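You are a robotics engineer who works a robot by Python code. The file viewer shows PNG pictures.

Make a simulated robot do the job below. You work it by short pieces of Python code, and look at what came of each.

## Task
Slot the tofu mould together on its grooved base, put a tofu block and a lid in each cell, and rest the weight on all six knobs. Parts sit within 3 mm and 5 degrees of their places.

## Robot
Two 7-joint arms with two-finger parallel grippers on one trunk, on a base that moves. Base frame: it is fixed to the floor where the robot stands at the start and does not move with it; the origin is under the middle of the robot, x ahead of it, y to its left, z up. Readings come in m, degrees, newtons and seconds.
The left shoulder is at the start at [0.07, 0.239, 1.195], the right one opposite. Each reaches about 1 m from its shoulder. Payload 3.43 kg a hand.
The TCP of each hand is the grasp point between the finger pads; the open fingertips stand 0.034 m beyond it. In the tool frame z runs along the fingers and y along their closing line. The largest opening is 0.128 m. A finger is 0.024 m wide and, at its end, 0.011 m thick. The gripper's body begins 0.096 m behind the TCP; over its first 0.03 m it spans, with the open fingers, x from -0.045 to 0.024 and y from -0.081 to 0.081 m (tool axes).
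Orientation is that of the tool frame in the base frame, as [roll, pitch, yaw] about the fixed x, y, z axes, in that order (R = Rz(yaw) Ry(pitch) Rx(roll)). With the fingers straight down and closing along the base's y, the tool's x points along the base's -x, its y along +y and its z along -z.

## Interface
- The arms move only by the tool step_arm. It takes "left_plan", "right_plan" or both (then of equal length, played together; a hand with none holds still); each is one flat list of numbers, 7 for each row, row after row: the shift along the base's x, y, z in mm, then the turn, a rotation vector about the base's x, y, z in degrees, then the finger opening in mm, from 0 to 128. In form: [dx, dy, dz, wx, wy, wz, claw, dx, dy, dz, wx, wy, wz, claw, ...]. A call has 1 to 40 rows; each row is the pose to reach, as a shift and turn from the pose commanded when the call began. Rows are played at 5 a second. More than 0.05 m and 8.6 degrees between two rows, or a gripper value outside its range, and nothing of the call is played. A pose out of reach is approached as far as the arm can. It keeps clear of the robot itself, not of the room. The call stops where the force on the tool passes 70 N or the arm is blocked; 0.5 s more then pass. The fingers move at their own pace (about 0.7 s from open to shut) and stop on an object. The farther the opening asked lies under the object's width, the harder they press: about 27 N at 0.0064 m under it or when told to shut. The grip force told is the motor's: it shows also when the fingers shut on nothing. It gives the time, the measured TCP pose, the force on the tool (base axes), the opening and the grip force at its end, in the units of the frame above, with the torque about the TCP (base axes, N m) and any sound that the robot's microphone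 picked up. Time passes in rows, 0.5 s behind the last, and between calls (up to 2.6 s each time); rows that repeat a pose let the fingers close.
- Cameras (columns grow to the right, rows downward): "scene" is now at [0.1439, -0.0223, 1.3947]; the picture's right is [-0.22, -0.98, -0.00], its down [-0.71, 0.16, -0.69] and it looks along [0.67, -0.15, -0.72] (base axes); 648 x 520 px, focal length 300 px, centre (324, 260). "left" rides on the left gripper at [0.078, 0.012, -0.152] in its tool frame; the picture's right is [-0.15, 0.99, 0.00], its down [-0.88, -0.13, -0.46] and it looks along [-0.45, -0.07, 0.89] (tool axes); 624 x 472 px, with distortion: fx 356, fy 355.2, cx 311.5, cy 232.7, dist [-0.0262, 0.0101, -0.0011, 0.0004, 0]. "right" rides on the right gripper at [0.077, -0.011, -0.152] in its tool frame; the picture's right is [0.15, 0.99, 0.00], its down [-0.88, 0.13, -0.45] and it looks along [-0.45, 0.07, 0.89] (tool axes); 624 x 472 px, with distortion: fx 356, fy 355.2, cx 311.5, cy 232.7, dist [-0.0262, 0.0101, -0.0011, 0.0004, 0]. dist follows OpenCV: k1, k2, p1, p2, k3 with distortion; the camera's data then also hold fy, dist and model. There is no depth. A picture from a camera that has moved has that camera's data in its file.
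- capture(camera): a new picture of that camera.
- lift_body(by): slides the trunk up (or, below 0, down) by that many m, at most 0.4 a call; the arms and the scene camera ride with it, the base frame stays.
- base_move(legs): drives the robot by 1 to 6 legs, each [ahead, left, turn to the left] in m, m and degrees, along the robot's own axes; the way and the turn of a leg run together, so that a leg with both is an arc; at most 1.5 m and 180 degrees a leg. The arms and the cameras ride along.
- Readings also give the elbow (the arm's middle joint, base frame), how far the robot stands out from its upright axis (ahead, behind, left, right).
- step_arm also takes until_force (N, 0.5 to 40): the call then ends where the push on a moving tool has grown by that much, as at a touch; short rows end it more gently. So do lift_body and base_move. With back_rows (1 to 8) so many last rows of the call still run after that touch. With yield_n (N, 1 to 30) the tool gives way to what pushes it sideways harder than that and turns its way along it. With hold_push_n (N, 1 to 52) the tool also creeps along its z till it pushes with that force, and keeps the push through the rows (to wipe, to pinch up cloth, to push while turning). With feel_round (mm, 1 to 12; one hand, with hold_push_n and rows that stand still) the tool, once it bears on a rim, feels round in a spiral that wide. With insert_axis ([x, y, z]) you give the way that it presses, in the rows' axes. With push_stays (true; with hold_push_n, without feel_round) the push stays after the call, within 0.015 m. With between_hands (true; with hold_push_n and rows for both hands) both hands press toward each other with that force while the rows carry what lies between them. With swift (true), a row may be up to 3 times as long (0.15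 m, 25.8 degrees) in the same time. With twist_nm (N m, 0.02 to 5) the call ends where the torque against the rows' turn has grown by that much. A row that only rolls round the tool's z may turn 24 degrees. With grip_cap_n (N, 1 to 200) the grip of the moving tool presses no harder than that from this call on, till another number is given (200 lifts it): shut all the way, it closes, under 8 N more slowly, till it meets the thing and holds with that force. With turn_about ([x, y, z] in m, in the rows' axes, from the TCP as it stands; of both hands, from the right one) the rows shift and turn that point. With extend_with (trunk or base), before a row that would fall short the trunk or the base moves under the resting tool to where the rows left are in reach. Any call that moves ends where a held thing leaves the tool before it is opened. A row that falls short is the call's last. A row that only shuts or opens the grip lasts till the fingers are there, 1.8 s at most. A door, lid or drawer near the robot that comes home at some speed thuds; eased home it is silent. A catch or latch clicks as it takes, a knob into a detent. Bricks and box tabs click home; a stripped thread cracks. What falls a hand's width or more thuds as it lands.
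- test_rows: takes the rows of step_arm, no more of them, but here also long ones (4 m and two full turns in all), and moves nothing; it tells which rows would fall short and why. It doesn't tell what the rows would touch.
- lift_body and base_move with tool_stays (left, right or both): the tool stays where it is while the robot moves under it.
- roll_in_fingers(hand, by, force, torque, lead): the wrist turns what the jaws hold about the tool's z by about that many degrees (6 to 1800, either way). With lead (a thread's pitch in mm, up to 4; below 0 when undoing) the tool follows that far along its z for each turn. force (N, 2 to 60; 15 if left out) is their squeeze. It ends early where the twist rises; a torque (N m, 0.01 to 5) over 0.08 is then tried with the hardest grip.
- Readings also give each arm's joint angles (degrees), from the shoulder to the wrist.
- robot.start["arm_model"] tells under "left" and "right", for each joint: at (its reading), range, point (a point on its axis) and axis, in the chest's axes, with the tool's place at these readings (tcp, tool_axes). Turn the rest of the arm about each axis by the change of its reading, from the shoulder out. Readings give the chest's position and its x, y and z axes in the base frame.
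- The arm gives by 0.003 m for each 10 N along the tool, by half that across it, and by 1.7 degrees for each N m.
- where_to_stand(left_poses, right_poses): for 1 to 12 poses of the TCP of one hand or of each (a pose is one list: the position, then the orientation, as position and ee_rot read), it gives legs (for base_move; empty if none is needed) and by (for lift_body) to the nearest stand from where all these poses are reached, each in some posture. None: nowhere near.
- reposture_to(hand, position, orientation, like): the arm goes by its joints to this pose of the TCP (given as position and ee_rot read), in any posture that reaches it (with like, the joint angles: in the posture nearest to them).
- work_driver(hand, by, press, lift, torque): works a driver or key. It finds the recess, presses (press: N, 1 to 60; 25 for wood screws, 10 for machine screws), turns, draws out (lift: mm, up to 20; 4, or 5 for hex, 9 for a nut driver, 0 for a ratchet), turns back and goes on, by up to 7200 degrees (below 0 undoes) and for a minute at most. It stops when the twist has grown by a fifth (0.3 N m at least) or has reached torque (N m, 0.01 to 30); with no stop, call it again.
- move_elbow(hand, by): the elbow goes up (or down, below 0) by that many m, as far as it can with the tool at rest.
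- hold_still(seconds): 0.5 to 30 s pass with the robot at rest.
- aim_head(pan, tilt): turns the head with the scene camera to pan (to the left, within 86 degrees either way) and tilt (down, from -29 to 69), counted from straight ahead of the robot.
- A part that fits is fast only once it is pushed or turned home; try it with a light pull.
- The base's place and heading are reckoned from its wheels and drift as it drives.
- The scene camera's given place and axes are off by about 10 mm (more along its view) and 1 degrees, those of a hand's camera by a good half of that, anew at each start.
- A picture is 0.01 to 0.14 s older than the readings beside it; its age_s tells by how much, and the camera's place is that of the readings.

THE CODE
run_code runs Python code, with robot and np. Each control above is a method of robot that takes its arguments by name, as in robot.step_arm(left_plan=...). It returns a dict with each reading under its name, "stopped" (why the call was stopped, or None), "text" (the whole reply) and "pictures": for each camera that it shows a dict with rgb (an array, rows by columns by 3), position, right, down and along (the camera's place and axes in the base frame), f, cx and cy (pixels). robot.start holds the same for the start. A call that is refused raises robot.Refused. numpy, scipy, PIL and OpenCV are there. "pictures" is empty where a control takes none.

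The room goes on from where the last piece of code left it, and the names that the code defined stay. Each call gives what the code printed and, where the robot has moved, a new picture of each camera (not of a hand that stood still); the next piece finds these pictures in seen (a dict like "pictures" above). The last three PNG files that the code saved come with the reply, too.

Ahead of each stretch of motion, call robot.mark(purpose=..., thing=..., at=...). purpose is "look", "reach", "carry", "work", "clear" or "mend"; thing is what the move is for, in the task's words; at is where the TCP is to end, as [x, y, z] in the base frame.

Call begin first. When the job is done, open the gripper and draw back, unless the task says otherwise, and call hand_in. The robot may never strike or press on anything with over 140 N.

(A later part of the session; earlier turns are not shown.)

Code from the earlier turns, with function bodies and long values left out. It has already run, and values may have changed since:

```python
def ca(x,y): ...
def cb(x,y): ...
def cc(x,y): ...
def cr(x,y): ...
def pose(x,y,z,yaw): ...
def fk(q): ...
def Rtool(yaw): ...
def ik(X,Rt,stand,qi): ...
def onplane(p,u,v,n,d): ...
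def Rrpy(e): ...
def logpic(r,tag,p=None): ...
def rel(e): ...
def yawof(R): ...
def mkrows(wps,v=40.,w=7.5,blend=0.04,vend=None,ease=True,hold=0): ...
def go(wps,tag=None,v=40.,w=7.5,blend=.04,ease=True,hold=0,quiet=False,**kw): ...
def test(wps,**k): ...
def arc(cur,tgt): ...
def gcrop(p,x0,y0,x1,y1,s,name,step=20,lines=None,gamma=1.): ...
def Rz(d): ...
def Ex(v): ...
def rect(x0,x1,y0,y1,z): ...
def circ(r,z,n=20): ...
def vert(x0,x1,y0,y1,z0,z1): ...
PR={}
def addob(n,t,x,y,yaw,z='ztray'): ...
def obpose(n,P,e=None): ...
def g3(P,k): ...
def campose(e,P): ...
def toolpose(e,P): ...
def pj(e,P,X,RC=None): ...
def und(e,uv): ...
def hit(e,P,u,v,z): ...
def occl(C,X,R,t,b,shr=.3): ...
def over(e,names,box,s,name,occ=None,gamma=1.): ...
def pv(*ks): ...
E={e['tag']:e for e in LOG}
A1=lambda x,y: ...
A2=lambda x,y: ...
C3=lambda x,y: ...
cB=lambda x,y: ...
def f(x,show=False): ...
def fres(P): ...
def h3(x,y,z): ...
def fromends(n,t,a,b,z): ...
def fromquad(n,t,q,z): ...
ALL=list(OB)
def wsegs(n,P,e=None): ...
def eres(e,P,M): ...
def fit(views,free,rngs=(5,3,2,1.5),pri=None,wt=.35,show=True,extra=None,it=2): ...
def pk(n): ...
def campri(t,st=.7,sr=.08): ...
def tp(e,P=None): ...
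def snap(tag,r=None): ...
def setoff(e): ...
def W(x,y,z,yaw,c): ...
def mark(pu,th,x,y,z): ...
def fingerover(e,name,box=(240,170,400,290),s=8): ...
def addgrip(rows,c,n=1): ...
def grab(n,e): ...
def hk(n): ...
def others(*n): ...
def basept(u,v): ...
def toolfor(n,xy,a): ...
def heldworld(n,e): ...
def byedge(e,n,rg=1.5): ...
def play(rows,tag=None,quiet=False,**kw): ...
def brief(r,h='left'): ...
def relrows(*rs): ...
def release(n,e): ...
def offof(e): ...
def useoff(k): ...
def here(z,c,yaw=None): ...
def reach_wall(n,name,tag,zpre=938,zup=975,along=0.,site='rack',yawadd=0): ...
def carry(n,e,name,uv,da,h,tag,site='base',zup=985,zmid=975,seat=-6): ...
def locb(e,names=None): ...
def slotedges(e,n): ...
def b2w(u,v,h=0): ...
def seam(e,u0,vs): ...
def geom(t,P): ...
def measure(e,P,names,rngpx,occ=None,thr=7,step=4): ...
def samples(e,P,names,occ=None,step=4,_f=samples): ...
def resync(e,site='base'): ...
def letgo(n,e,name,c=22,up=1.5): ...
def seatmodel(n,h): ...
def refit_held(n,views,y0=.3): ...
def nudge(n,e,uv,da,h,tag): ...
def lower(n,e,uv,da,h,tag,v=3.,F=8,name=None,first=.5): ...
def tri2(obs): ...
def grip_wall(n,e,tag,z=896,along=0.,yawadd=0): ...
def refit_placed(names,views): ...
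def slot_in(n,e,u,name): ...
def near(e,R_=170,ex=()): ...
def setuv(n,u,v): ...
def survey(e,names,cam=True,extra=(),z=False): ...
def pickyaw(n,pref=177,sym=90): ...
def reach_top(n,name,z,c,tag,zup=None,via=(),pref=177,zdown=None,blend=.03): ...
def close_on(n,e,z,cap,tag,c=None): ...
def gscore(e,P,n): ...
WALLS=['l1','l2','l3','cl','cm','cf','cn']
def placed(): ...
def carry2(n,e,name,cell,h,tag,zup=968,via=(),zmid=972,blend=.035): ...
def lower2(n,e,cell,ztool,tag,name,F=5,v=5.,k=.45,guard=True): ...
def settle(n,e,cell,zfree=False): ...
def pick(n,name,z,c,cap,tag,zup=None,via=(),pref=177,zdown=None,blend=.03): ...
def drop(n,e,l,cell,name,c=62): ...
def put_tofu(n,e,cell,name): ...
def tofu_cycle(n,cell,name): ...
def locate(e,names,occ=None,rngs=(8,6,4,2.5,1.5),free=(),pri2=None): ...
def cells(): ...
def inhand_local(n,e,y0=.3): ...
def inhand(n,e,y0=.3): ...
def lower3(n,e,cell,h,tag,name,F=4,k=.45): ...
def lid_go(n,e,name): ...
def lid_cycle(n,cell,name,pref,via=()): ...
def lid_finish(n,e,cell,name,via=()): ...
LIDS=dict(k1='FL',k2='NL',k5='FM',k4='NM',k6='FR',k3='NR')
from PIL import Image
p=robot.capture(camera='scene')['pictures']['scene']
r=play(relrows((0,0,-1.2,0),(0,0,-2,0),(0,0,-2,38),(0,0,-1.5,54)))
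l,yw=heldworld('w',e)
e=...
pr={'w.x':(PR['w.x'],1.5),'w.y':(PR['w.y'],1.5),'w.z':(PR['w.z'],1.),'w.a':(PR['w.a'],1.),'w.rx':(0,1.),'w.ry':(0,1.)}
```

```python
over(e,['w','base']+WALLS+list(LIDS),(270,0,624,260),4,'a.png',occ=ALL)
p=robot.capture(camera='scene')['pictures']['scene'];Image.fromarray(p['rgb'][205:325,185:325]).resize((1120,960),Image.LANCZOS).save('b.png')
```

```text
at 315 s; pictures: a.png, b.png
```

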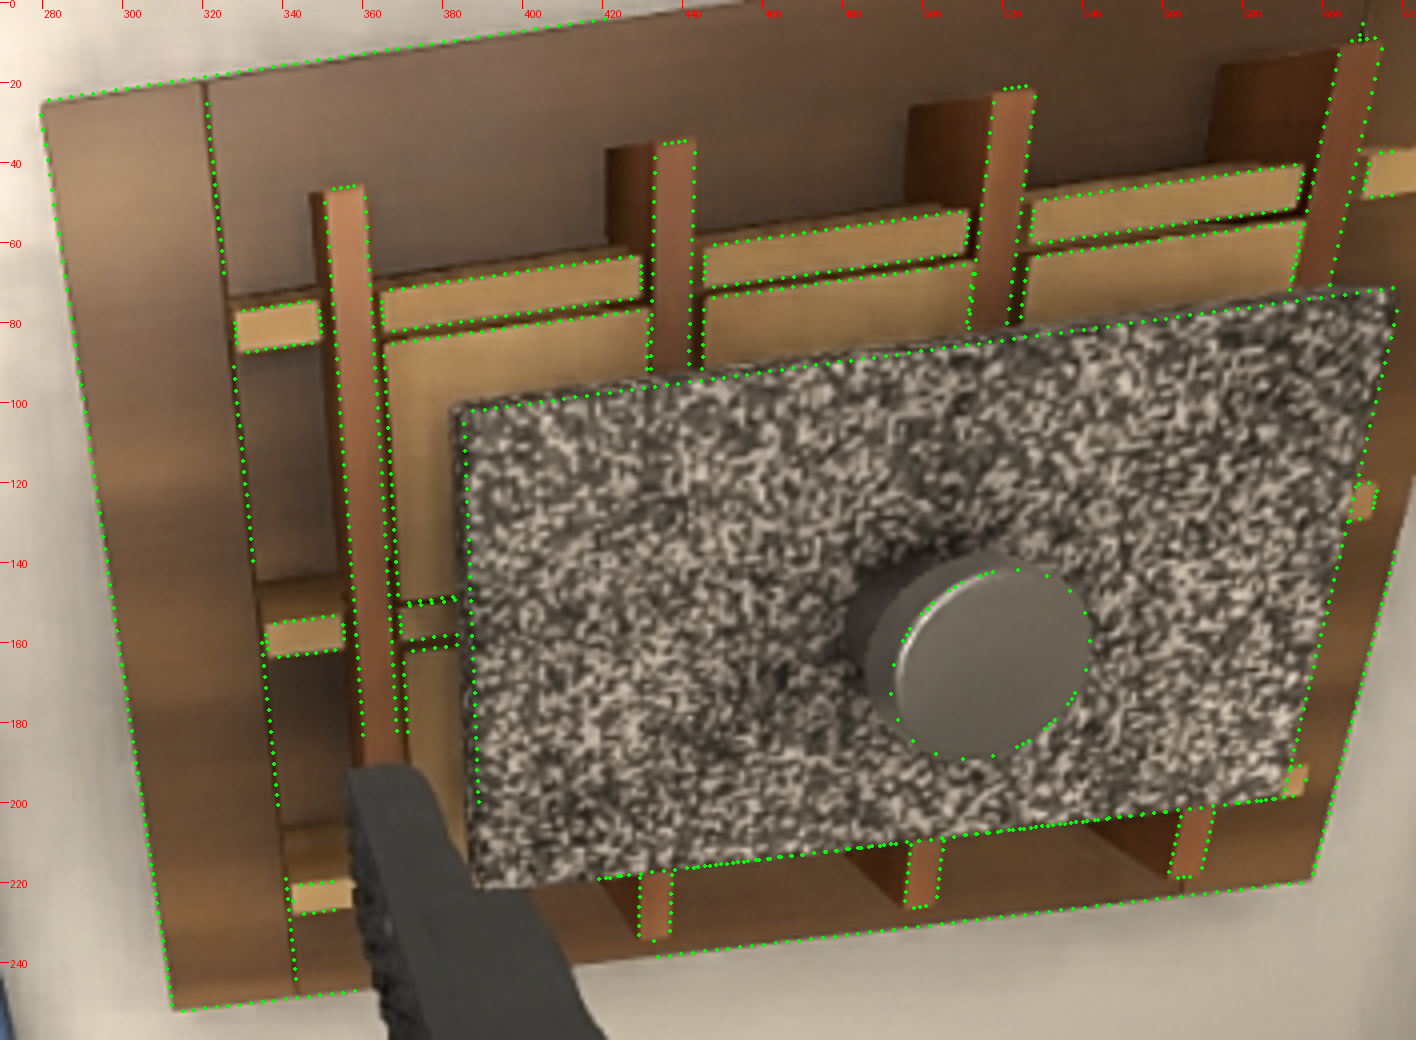

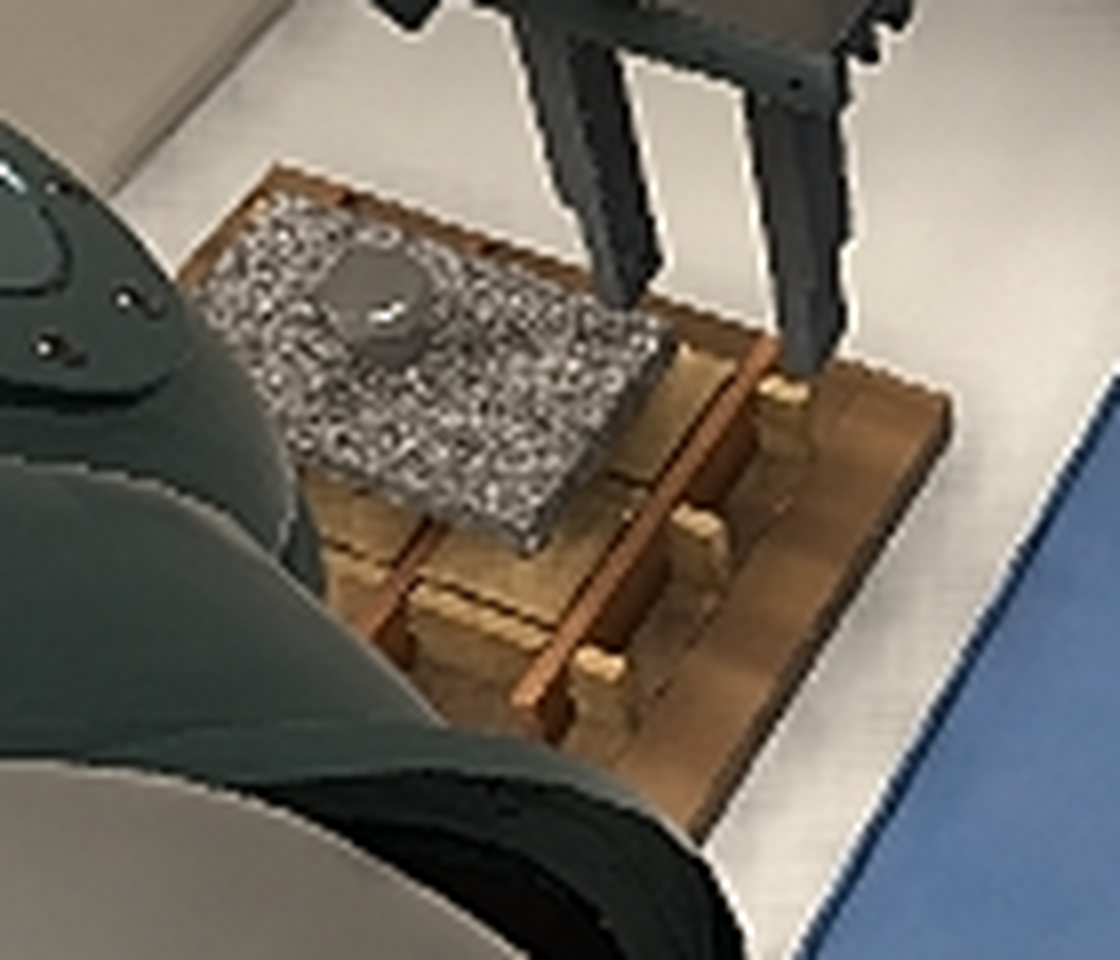

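Request:
hand_in()

```text
Handed in.
```

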